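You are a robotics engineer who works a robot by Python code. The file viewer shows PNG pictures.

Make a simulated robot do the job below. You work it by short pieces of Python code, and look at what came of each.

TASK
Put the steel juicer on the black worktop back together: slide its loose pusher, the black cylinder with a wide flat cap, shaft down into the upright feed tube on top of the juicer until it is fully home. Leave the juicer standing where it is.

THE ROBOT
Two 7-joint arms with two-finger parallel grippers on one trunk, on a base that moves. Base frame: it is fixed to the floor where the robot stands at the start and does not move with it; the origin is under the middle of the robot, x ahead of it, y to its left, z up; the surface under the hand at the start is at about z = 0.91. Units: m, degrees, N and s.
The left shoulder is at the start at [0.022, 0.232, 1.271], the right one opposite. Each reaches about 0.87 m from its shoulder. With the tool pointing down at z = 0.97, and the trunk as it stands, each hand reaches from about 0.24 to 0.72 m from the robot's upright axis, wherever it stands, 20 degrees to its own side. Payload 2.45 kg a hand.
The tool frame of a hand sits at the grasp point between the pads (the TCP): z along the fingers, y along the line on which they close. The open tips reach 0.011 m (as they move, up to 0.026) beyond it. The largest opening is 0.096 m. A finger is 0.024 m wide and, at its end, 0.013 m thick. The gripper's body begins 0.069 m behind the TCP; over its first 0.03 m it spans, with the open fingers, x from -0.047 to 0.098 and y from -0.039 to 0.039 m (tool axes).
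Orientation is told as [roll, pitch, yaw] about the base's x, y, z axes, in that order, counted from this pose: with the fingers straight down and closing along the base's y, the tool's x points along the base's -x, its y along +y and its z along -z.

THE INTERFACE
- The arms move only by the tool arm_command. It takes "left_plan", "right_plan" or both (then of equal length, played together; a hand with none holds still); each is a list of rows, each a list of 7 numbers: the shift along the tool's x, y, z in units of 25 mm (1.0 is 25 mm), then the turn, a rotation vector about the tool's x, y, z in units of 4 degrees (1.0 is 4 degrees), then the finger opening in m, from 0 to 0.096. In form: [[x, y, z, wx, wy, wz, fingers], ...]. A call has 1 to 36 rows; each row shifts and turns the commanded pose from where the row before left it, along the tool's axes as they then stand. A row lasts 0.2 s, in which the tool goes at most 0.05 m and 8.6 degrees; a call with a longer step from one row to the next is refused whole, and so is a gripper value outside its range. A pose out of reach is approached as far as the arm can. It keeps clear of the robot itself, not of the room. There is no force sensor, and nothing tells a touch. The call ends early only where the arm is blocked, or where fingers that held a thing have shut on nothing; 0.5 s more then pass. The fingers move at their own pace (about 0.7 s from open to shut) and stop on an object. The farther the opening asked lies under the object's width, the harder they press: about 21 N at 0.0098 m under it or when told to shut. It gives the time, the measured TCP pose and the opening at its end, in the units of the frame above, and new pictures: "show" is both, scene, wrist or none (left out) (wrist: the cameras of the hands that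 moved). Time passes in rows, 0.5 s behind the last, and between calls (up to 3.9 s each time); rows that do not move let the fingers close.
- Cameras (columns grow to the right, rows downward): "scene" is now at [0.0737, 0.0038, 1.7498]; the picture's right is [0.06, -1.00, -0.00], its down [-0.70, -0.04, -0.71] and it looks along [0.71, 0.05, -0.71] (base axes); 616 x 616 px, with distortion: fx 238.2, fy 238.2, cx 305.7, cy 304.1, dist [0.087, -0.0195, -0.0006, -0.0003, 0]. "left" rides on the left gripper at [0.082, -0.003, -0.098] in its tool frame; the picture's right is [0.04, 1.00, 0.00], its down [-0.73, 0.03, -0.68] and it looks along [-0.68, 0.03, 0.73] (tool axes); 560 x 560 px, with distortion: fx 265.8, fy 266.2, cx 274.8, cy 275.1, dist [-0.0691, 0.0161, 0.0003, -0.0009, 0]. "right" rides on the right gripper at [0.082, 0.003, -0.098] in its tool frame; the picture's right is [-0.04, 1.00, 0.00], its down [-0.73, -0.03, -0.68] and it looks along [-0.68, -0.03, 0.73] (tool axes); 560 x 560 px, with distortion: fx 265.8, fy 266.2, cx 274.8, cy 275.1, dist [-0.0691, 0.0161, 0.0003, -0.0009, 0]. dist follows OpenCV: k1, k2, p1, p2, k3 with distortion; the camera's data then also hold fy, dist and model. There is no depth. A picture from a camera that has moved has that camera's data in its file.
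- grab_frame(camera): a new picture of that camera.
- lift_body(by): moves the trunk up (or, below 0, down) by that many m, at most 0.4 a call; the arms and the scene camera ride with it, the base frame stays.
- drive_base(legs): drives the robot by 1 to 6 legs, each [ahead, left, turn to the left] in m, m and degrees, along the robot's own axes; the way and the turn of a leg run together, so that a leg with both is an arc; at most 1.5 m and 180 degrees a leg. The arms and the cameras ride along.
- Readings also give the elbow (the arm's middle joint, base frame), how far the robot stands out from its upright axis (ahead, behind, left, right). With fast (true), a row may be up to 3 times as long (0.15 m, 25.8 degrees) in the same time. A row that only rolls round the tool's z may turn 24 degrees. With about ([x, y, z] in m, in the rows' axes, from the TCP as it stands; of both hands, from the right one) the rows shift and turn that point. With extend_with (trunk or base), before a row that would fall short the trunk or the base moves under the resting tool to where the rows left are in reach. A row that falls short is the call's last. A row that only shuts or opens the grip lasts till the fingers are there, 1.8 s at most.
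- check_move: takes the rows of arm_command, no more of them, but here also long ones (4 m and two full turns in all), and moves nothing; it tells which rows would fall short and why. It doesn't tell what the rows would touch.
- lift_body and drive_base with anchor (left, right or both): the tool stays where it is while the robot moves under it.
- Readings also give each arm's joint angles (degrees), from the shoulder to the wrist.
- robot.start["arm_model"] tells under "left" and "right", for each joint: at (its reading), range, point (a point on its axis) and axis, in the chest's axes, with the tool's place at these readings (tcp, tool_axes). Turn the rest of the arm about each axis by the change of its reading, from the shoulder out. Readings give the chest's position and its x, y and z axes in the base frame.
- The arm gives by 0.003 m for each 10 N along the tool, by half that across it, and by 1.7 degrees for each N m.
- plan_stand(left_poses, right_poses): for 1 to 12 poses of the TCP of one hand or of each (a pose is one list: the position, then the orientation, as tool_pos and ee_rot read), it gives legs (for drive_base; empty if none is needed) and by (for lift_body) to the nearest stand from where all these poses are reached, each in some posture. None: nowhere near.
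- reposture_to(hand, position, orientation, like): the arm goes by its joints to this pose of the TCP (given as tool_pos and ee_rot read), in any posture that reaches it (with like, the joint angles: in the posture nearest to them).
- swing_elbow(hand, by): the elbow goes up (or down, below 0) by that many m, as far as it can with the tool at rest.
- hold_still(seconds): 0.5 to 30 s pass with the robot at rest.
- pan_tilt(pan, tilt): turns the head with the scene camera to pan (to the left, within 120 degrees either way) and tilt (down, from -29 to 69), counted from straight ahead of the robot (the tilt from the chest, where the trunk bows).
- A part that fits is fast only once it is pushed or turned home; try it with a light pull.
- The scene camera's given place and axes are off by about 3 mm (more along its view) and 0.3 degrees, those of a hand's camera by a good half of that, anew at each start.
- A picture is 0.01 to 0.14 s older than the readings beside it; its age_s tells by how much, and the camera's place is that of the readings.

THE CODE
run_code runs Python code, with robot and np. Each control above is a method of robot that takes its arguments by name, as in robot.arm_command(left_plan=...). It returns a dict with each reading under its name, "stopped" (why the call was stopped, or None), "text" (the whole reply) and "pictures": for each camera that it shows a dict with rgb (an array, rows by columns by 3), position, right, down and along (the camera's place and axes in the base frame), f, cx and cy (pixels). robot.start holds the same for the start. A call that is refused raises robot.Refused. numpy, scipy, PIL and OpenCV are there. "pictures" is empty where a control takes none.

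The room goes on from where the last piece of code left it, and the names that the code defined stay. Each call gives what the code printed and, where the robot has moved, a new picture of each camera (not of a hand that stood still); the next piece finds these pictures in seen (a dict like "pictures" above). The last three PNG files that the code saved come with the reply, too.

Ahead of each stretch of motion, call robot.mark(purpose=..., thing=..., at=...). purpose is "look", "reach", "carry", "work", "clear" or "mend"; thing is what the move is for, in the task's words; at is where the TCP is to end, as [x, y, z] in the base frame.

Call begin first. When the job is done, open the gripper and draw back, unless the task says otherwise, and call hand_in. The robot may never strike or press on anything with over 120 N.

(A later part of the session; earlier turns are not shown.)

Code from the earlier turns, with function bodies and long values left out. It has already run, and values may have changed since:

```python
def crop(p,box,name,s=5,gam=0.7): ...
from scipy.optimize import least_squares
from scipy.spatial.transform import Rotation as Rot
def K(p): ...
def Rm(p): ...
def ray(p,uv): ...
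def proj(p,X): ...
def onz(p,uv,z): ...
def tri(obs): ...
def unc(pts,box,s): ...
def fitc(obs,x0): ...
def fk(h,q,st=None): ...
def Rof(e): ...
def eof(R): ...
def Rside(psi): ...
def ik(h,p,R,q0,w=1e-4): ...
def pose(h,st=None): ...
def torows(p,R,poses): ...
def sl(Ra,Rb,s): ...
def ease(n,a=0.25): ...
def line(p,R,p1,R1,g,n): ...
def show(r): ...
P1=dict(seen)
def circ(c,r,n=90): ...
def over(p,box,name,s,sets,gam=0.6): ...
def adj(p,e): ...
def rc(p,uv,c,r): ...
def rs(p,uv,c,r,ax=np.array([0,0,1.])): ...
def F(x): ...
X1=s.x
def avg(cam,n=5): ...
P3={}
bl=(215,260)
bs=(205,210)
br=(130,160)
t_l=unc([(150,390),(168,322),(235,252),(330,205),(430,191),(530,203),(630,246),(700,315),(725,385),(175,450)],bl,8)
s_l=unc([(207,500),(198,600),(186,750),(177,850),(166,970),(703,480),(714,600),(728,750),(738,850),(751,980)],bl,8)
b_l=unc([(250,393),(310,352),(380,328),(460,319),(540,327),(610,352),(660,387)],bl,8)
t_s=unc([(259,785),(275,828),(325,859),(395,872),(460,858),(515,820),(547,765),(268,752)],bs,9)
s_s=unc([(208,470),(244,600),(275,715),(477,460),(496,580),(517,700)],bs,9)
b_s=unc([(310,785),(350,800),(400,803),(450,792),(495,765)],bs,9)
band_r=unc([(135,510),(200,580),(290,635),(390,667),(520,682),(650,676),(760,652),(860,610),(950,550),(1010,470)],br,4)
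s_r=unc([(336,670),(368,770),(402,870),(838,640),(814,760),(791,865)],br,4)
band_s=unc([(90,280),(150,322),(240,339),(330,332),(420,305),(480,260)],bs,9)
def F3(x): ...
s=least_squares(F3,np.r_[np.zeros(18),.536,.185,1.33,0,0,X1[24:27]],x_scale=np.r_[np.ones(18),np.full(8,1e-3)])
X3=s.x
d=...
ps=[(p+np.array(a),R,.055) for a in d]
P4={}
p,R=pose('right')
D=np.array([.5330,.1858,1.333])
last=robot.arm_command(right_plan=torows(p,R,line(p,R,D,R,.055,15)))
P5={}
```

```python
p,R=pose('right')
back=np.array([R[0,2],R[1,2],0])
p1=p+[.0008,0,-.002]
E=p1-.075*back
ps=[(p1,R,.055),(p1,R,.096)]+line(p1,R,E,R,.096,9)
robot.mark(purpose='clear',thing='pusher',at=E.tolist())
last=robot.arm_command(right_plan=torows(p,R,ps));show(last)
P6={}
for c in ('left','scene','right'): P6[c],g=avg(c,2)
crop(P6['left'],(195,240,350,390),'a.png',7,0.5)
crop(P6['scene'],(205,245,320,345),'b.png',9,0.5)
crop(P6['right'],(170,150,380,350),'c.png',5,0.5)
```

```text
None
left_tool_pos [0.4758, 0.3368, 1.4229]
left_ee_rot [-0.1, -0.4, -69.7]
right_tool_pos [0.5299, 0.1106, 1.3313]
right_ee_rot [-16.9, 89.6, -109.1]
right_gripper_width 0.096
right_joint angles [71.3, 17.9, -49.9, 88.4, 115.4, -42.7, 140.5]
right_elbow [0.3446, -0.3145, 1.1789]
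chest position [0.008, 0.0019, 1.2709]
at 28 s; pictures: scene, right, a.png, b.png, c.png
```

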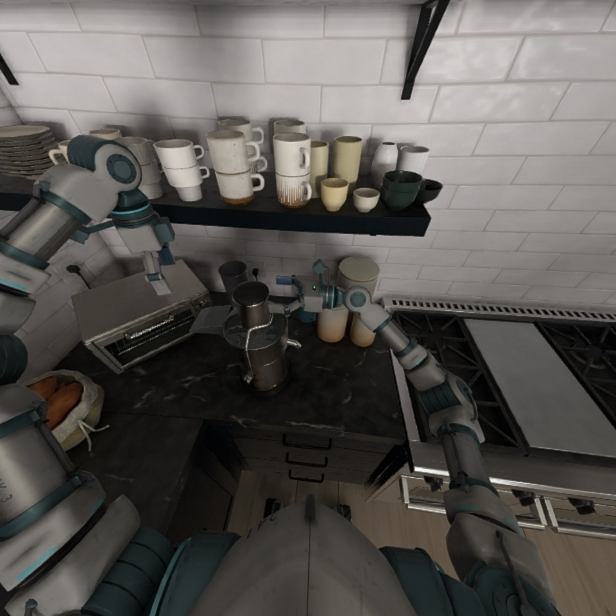

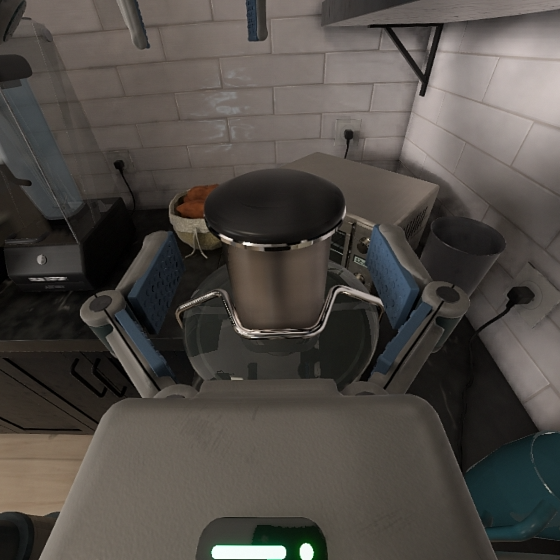

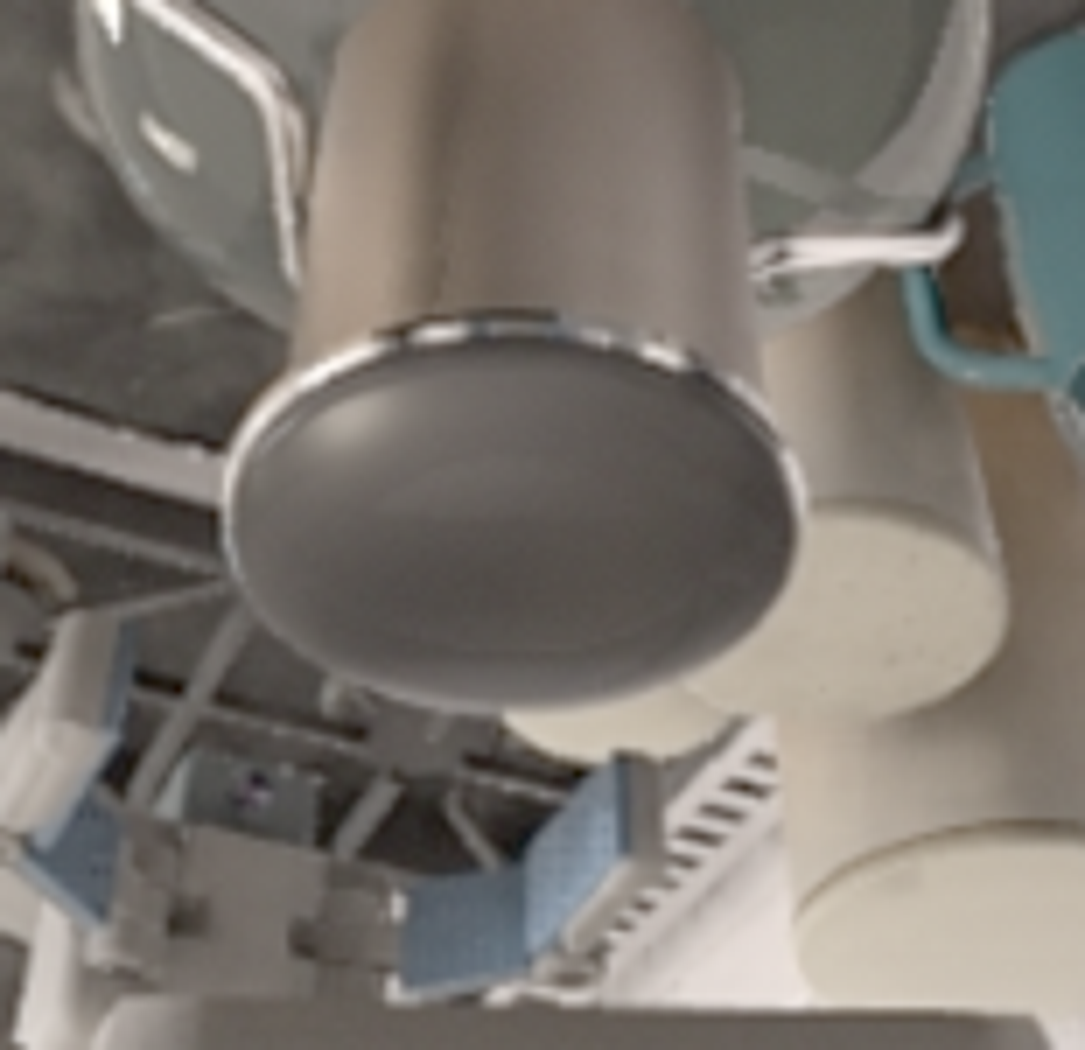

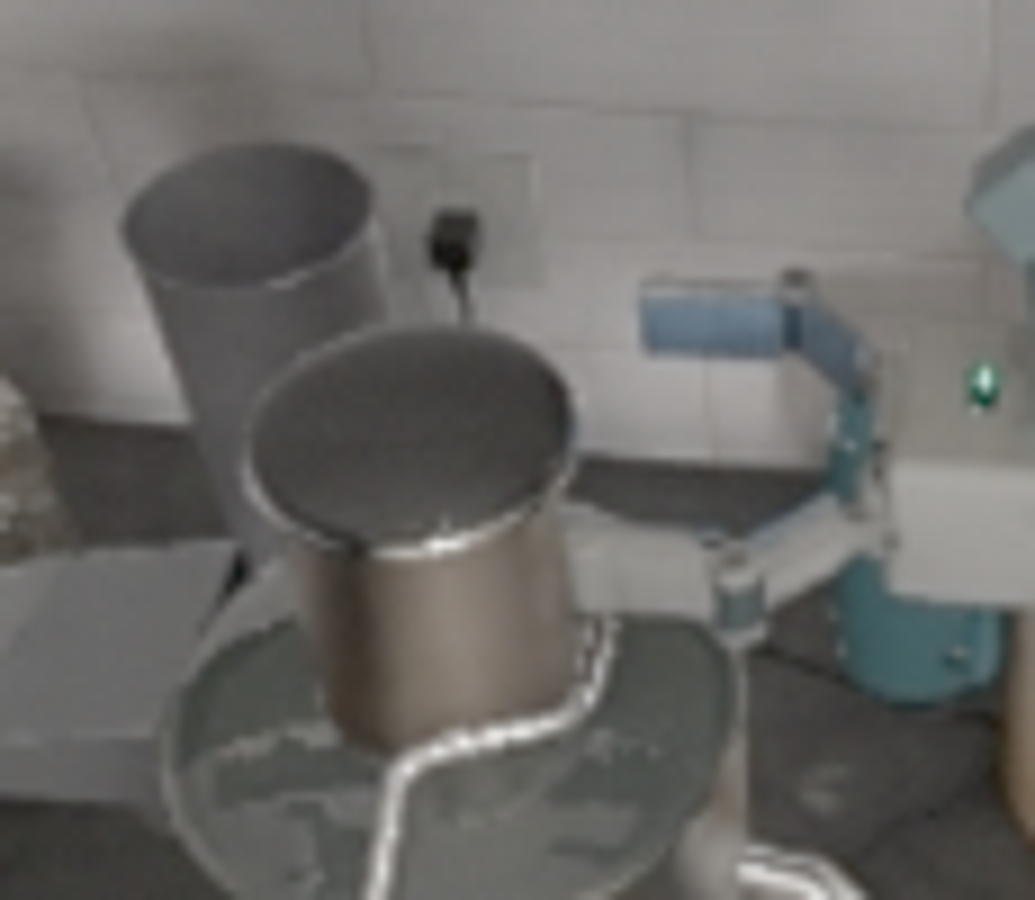

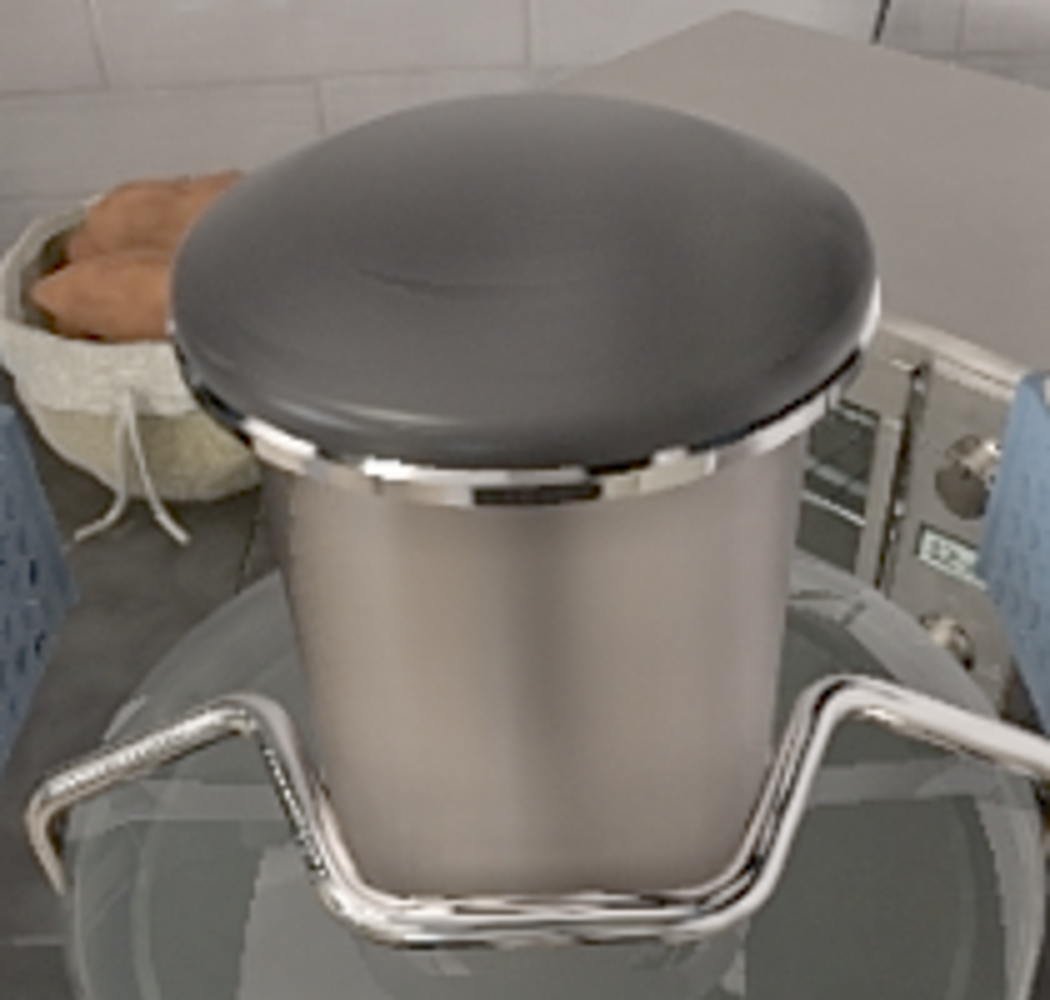

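```python
band6=unc([(190,390),(250,452),(320,485),(400,502),(500,508),(600,501),(700,480),(780,446),(840,400)],(170,150),5)
cs6=unc([(168,330),(882,310)],(170,150),5)
ts6=unc([(265,490),(288,600),(310,700),(806,450),(793,560),(778,690)],(170,150),5)
band6l=unc([(222,490),(245,425),(310,364),(400,324),(520,309),(620,322),(710,364),(780,435),(806,500)],(195,240),7)
def F6(x):
    r0=adj(P6['right'],(X1[6:12]+X3[6:12])*1e-3);l0=adj(P6['left'],(X1[12:18]+X3[12:18])*1e-3)
    return np.r_[rc(r0,band6,x[:3],.0487),rs(r0,cs6,x[:3],.0487),rc(l0,band6l,x[:3],.0487)]
s=least_squares(F6,[.533,.183,1.32]);print(s.x.round(4),s.fun.round(1),'tube',X3[23:26])
r5=adj(P5['right'],(X1[6:12]+X3[6:12])*1e-3)
over(r5,(180,290,370,390),'a.png',6,[circ(X3[23:26],.0427),circ(X3[23:26]+[0,0,.005],.0427)],0.5)
crop(P5['right'],(180,290,370,390),'b.png',6,0.5)
r1_=adj(P1['right'],X1[6:12]*1e-3)
over(r1_,(190,100,370,190),'c.png',6,[circ([.5164,-.2531,1.0662],.0487),circ([.5164,-.2531,1.086],.03),circ([.5164,-.2531,1.088],.003,10)],0.5)
```

```text
[0.5331 0.1808 1.3179] [ 0.   0.2  0.3 -0.2 -0.6 -0.5 -0.   0.3  0.5  0.8  1.4  0.9  0.4  0.1
  0.3  0.5  0.5 -0.1 -0.5  0.6] tube [0.53355901 0.18299619 1.31359639]
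at 28 s; pictures: a.png, b.png, c.png
```

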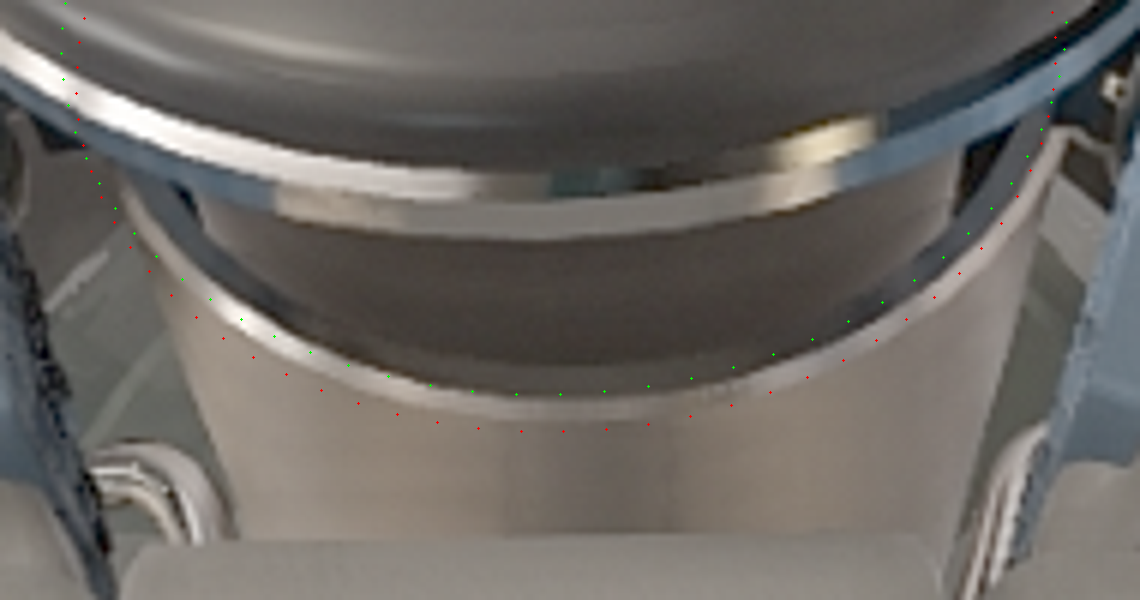

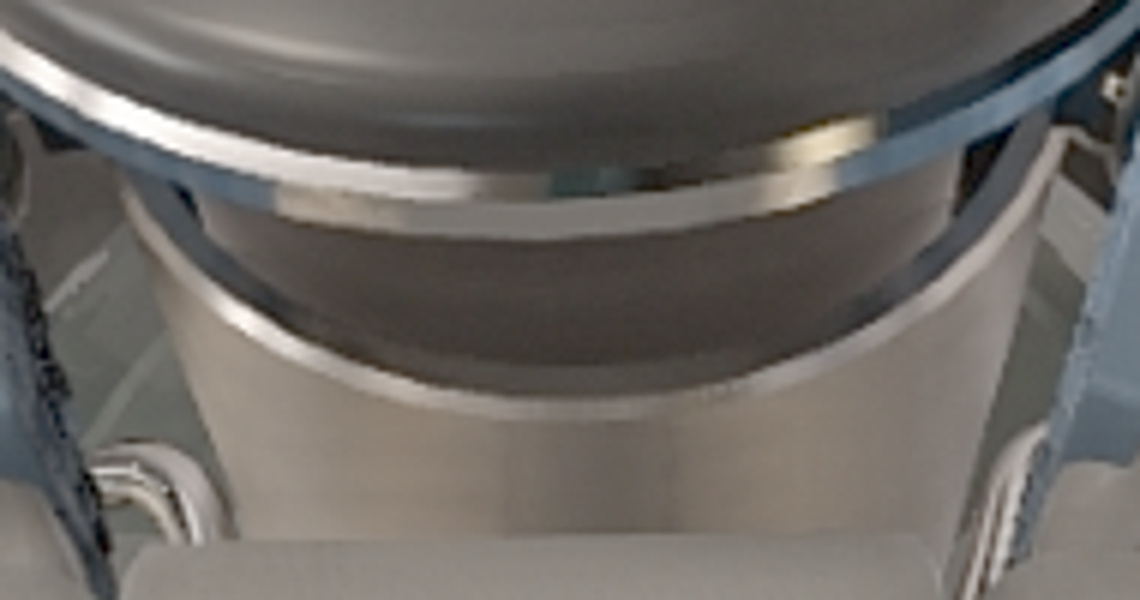

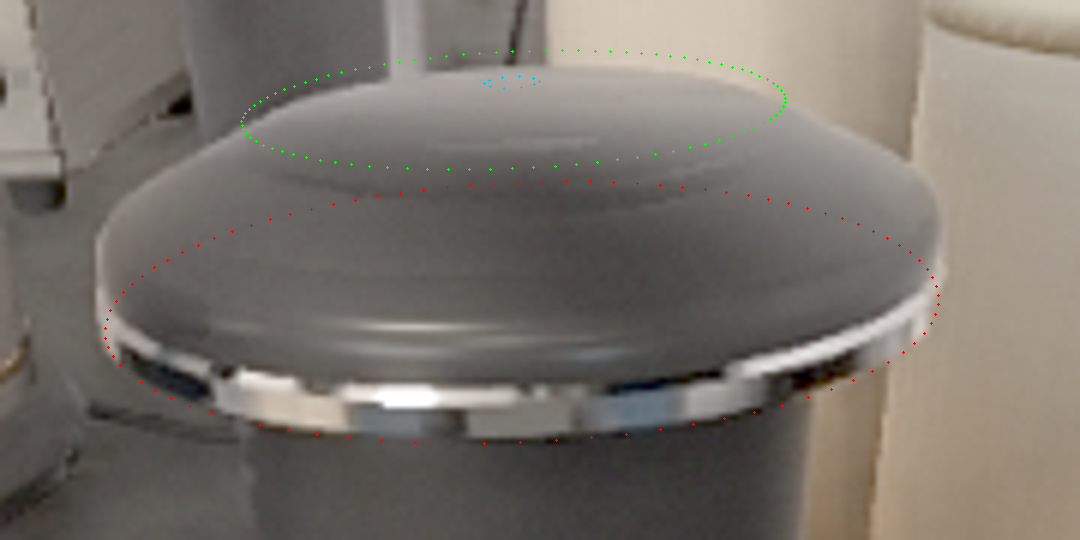

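```python
p,R=pose('right')
Rp=Rside(88)@Rot.from_rotvec([0,-np.radians(15),0]).as_matrix();print(Rp[:,2])
A=np.array([.5322,.160,1.366]);Z=np.array([.5322,.160,1.352])
B=np.array([p,p+[0,0,.045],[.532,.155,1.392],A])
ps=[]
for i,t in enumerate(ease(10)):
    ps.append(((1-t)**3*B[0]+3*t*(1-t)**2*B[1]+3*t*t*(1-t)*B[2]+t**3*B[3],sl(R,Rp,t),[.096,.08,.055,.03,0,0,0,0,0,0][i]))
print(np.array([a[0] for a in ps]).round(3))
rr=torows(p,R,ps)
c=robot.check_move(right_plan=torows(p,R,ps+[(Z,Rp,0)]))['text'];print(c)
if 'every row' in c and Rp[2,2]<0:
    robot.mark(purpose='reach',thing='cap of the pusher',at=A.tolist())
    last=robot.arm_command(right_plan=rr);show(last)
    p,R=pose('right')
    robot.mark(purpose='work',thing='pusher',at=Z.tolist())
    last=robot.arm_command(right_plan=torows(p,R,line(p,R,Z,R,0,6)));show(last)
    P7={}
    for c in ('left','scene','right'): P7[c],g=avg(c,2)
    crop(P7['left'],(195,240,350,390),'a.png',7,0.5)
    crop(P7['scene'],(205,245,320,345),'b.png',9,0.5)
```

```text
[ 0.03371033  0.96533741 -0.25881905]
[[0.53  0.111 1.336]
 [0.53  0.113 1.347]
 [0.53  0.118 1.359]
 [0.531 0.125 1.369]
 [0.531 0.133 1.375]
 [0.531 0.142 1.378]
 [0.532 0.15  1.378]
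 [0.532 0.156 1.374]
 [0.532 0.159 1.369]
 [0.532 0.16  1.366]]
every row is in reach
None
left_tool_pos [0.4758, 0.3369, 1.4229]
left_ee_rot [-0.1, -0.4, -69.7]
right_tool_pos [0.5326, 0.1604, 1.3664]
right_ee_rot [1.0, 74.9, -90.9]
right_gripper_width 0.0003
right_joint angles [88.0, 11.3, -58.5, 77.2, 112.2, -50.9, 150.5]
right_elbow [0.3633, -0.2726, 1.2734]
chest position [0.0081, 0.0023, 1.2709]
None
left_tool_pos [0.4745, 0.3366, 1.4236]
left_ee_rot [-0.1, -0.4, -69.7]
right_tool_pos [0.5321, 0.1593, 1.3555]
right_ee_rot [1.5, 75.4, -90.6]
right_gripper_width 0.0003
right_joint angles [86.3, 11.8, -58.6, 78.3, 111.7, -49.9, 149.8]
right_elbow [0.364, -0.2777, 1.2635]
chest position [0.0059, 0.0036, 1.2704]
at 32 s; pictures: scene, right, a.png, b.png
```

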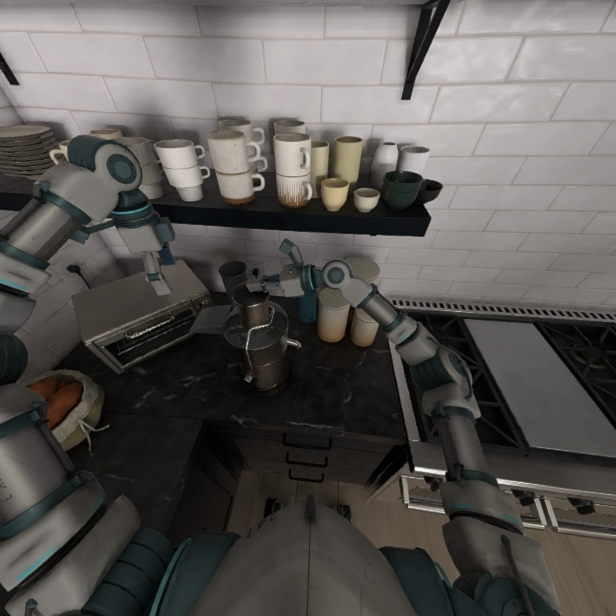

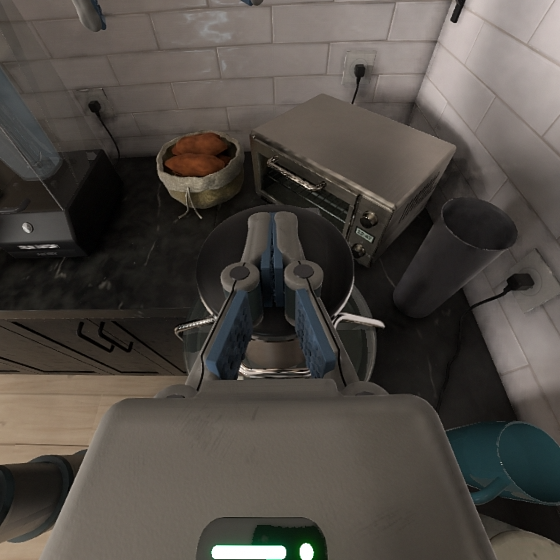

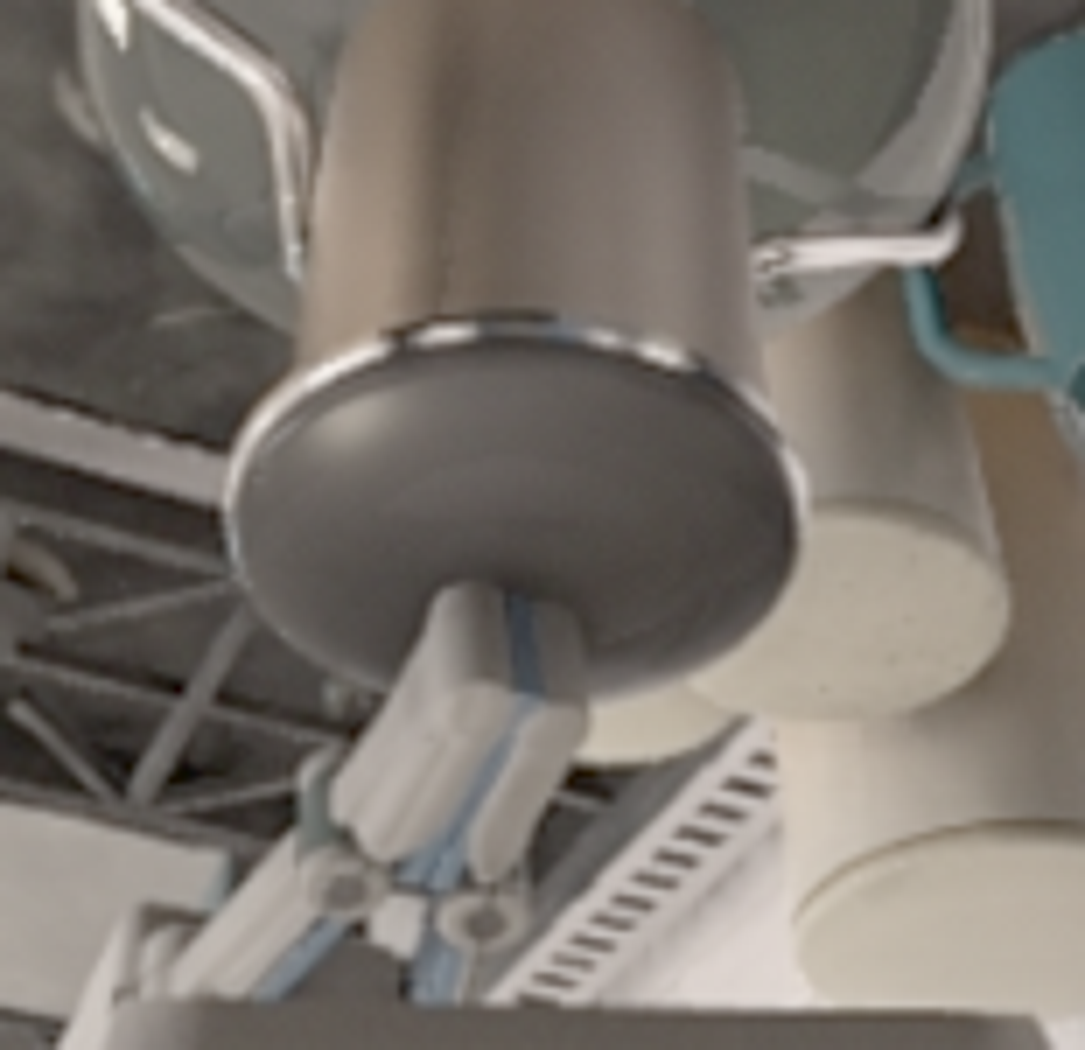

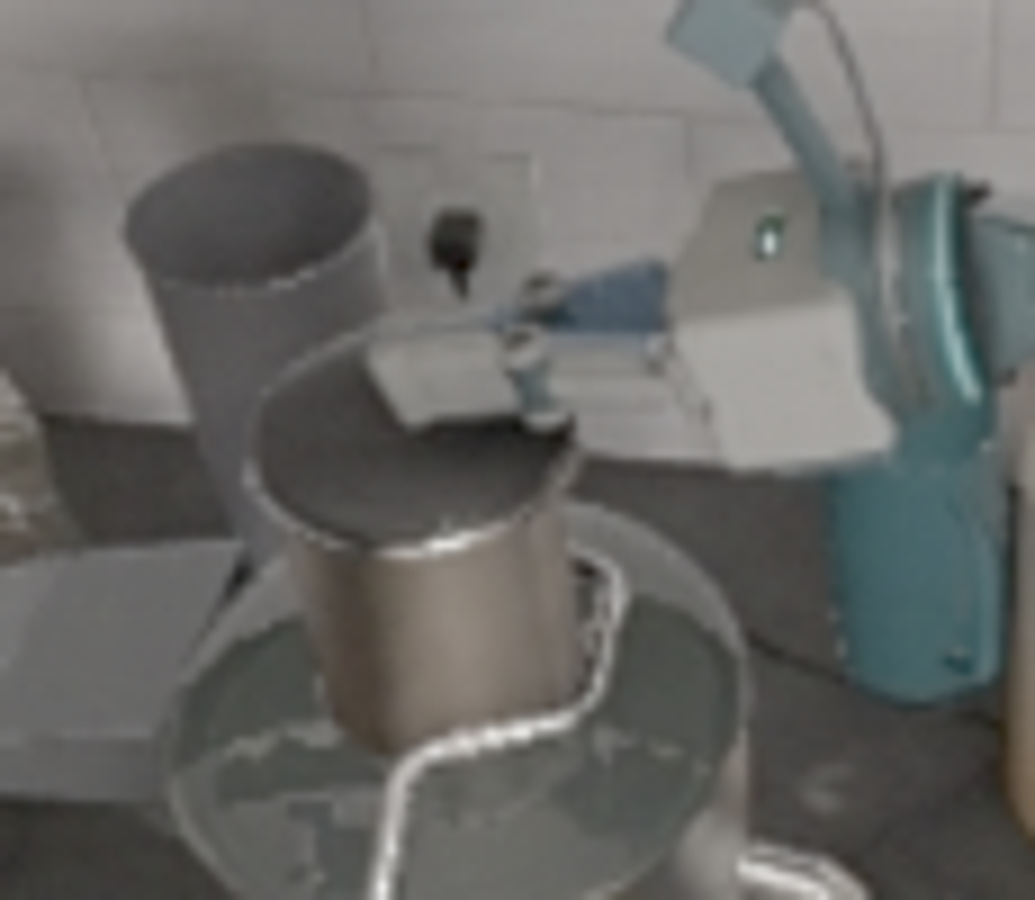

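```python
p,R=pose('right')
E=np.array([.49,.01,1.39])
B=np.array([p,p+[0,-.01,.04],[.52,.09,1.39],E])
ps=[((1-t)**3*B[0]+3*t*(1-t)**2*B[1]+3*t*t*(1-t)*B[2]+t**3*B[3],R,0 if i<2 else .096) for i,t in enumerate(ease(10))]
rr=torows(p,R,ps)
c=robot.check_move(right_plan=rr)['text'];print(c)
if 'every row' in c:
    robot.mark(purpose='clear',thing='pusher',at=E.tolist())
    last=robot.arm_command(right_plan=rr);show(last)
    P8={}
    for c in ('left','scene','right'): P8[c],g=avg(c,2)
    crop(P8['left'],(195,240,350,390),'a.png',7,0.5)
    crop(P8['scene'],(200,250,420,410),'b.png',5)
```

```text
every row is in reach
None
left_tool_pos [0.4739, 0.3354, 1.4226]
left_ee_rot [-0.1, -0.3, -69.7]
right_tool_pos [0.4901, 0.0105, 1.3874]
right_ee_rot [0.2, 74.9, -91.9]
right_gripper_width 0.0954
right_joint angles [84.1, 32.7, -50.7, 95.7, 119.6, -57.4, 153.3]
right_elbow [0.321, -0.4006, 1.2598]
chest position [0.0073, 0.0017, 1.2705]
at 35 s; pictures: scene, right, a.png, b.png
```

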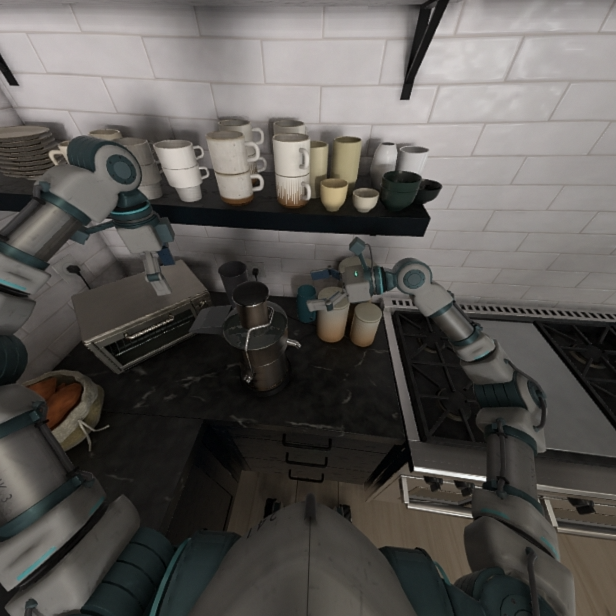

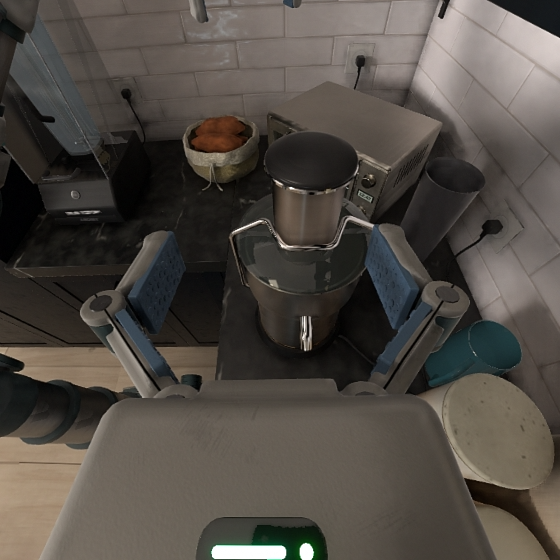

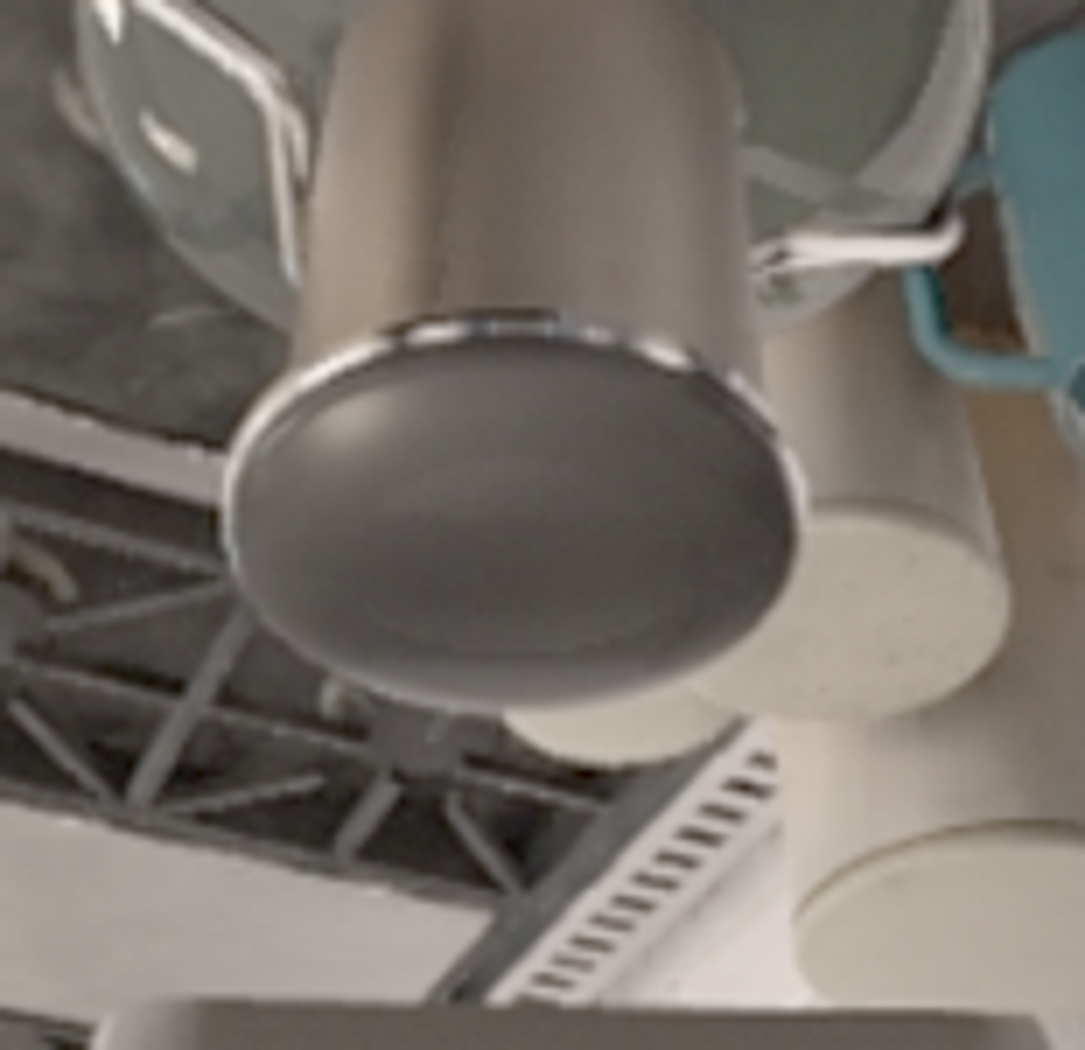

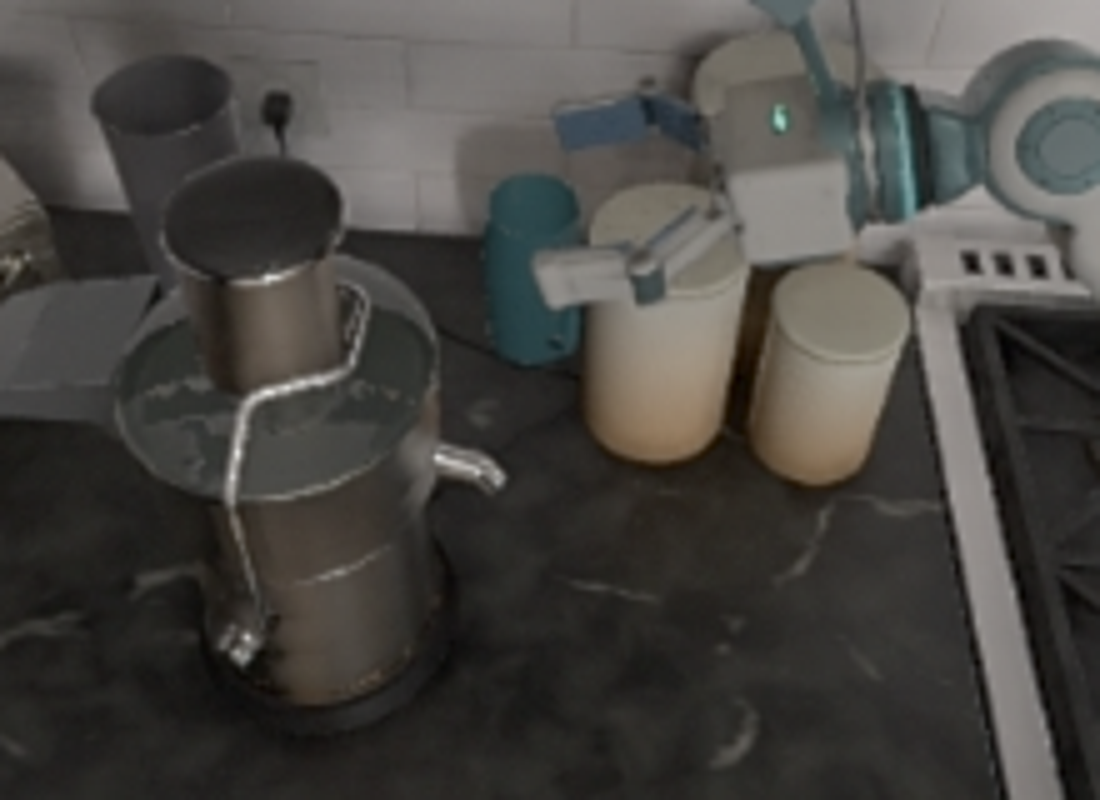

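Request:
hand_in()

```text
Handed in.
```

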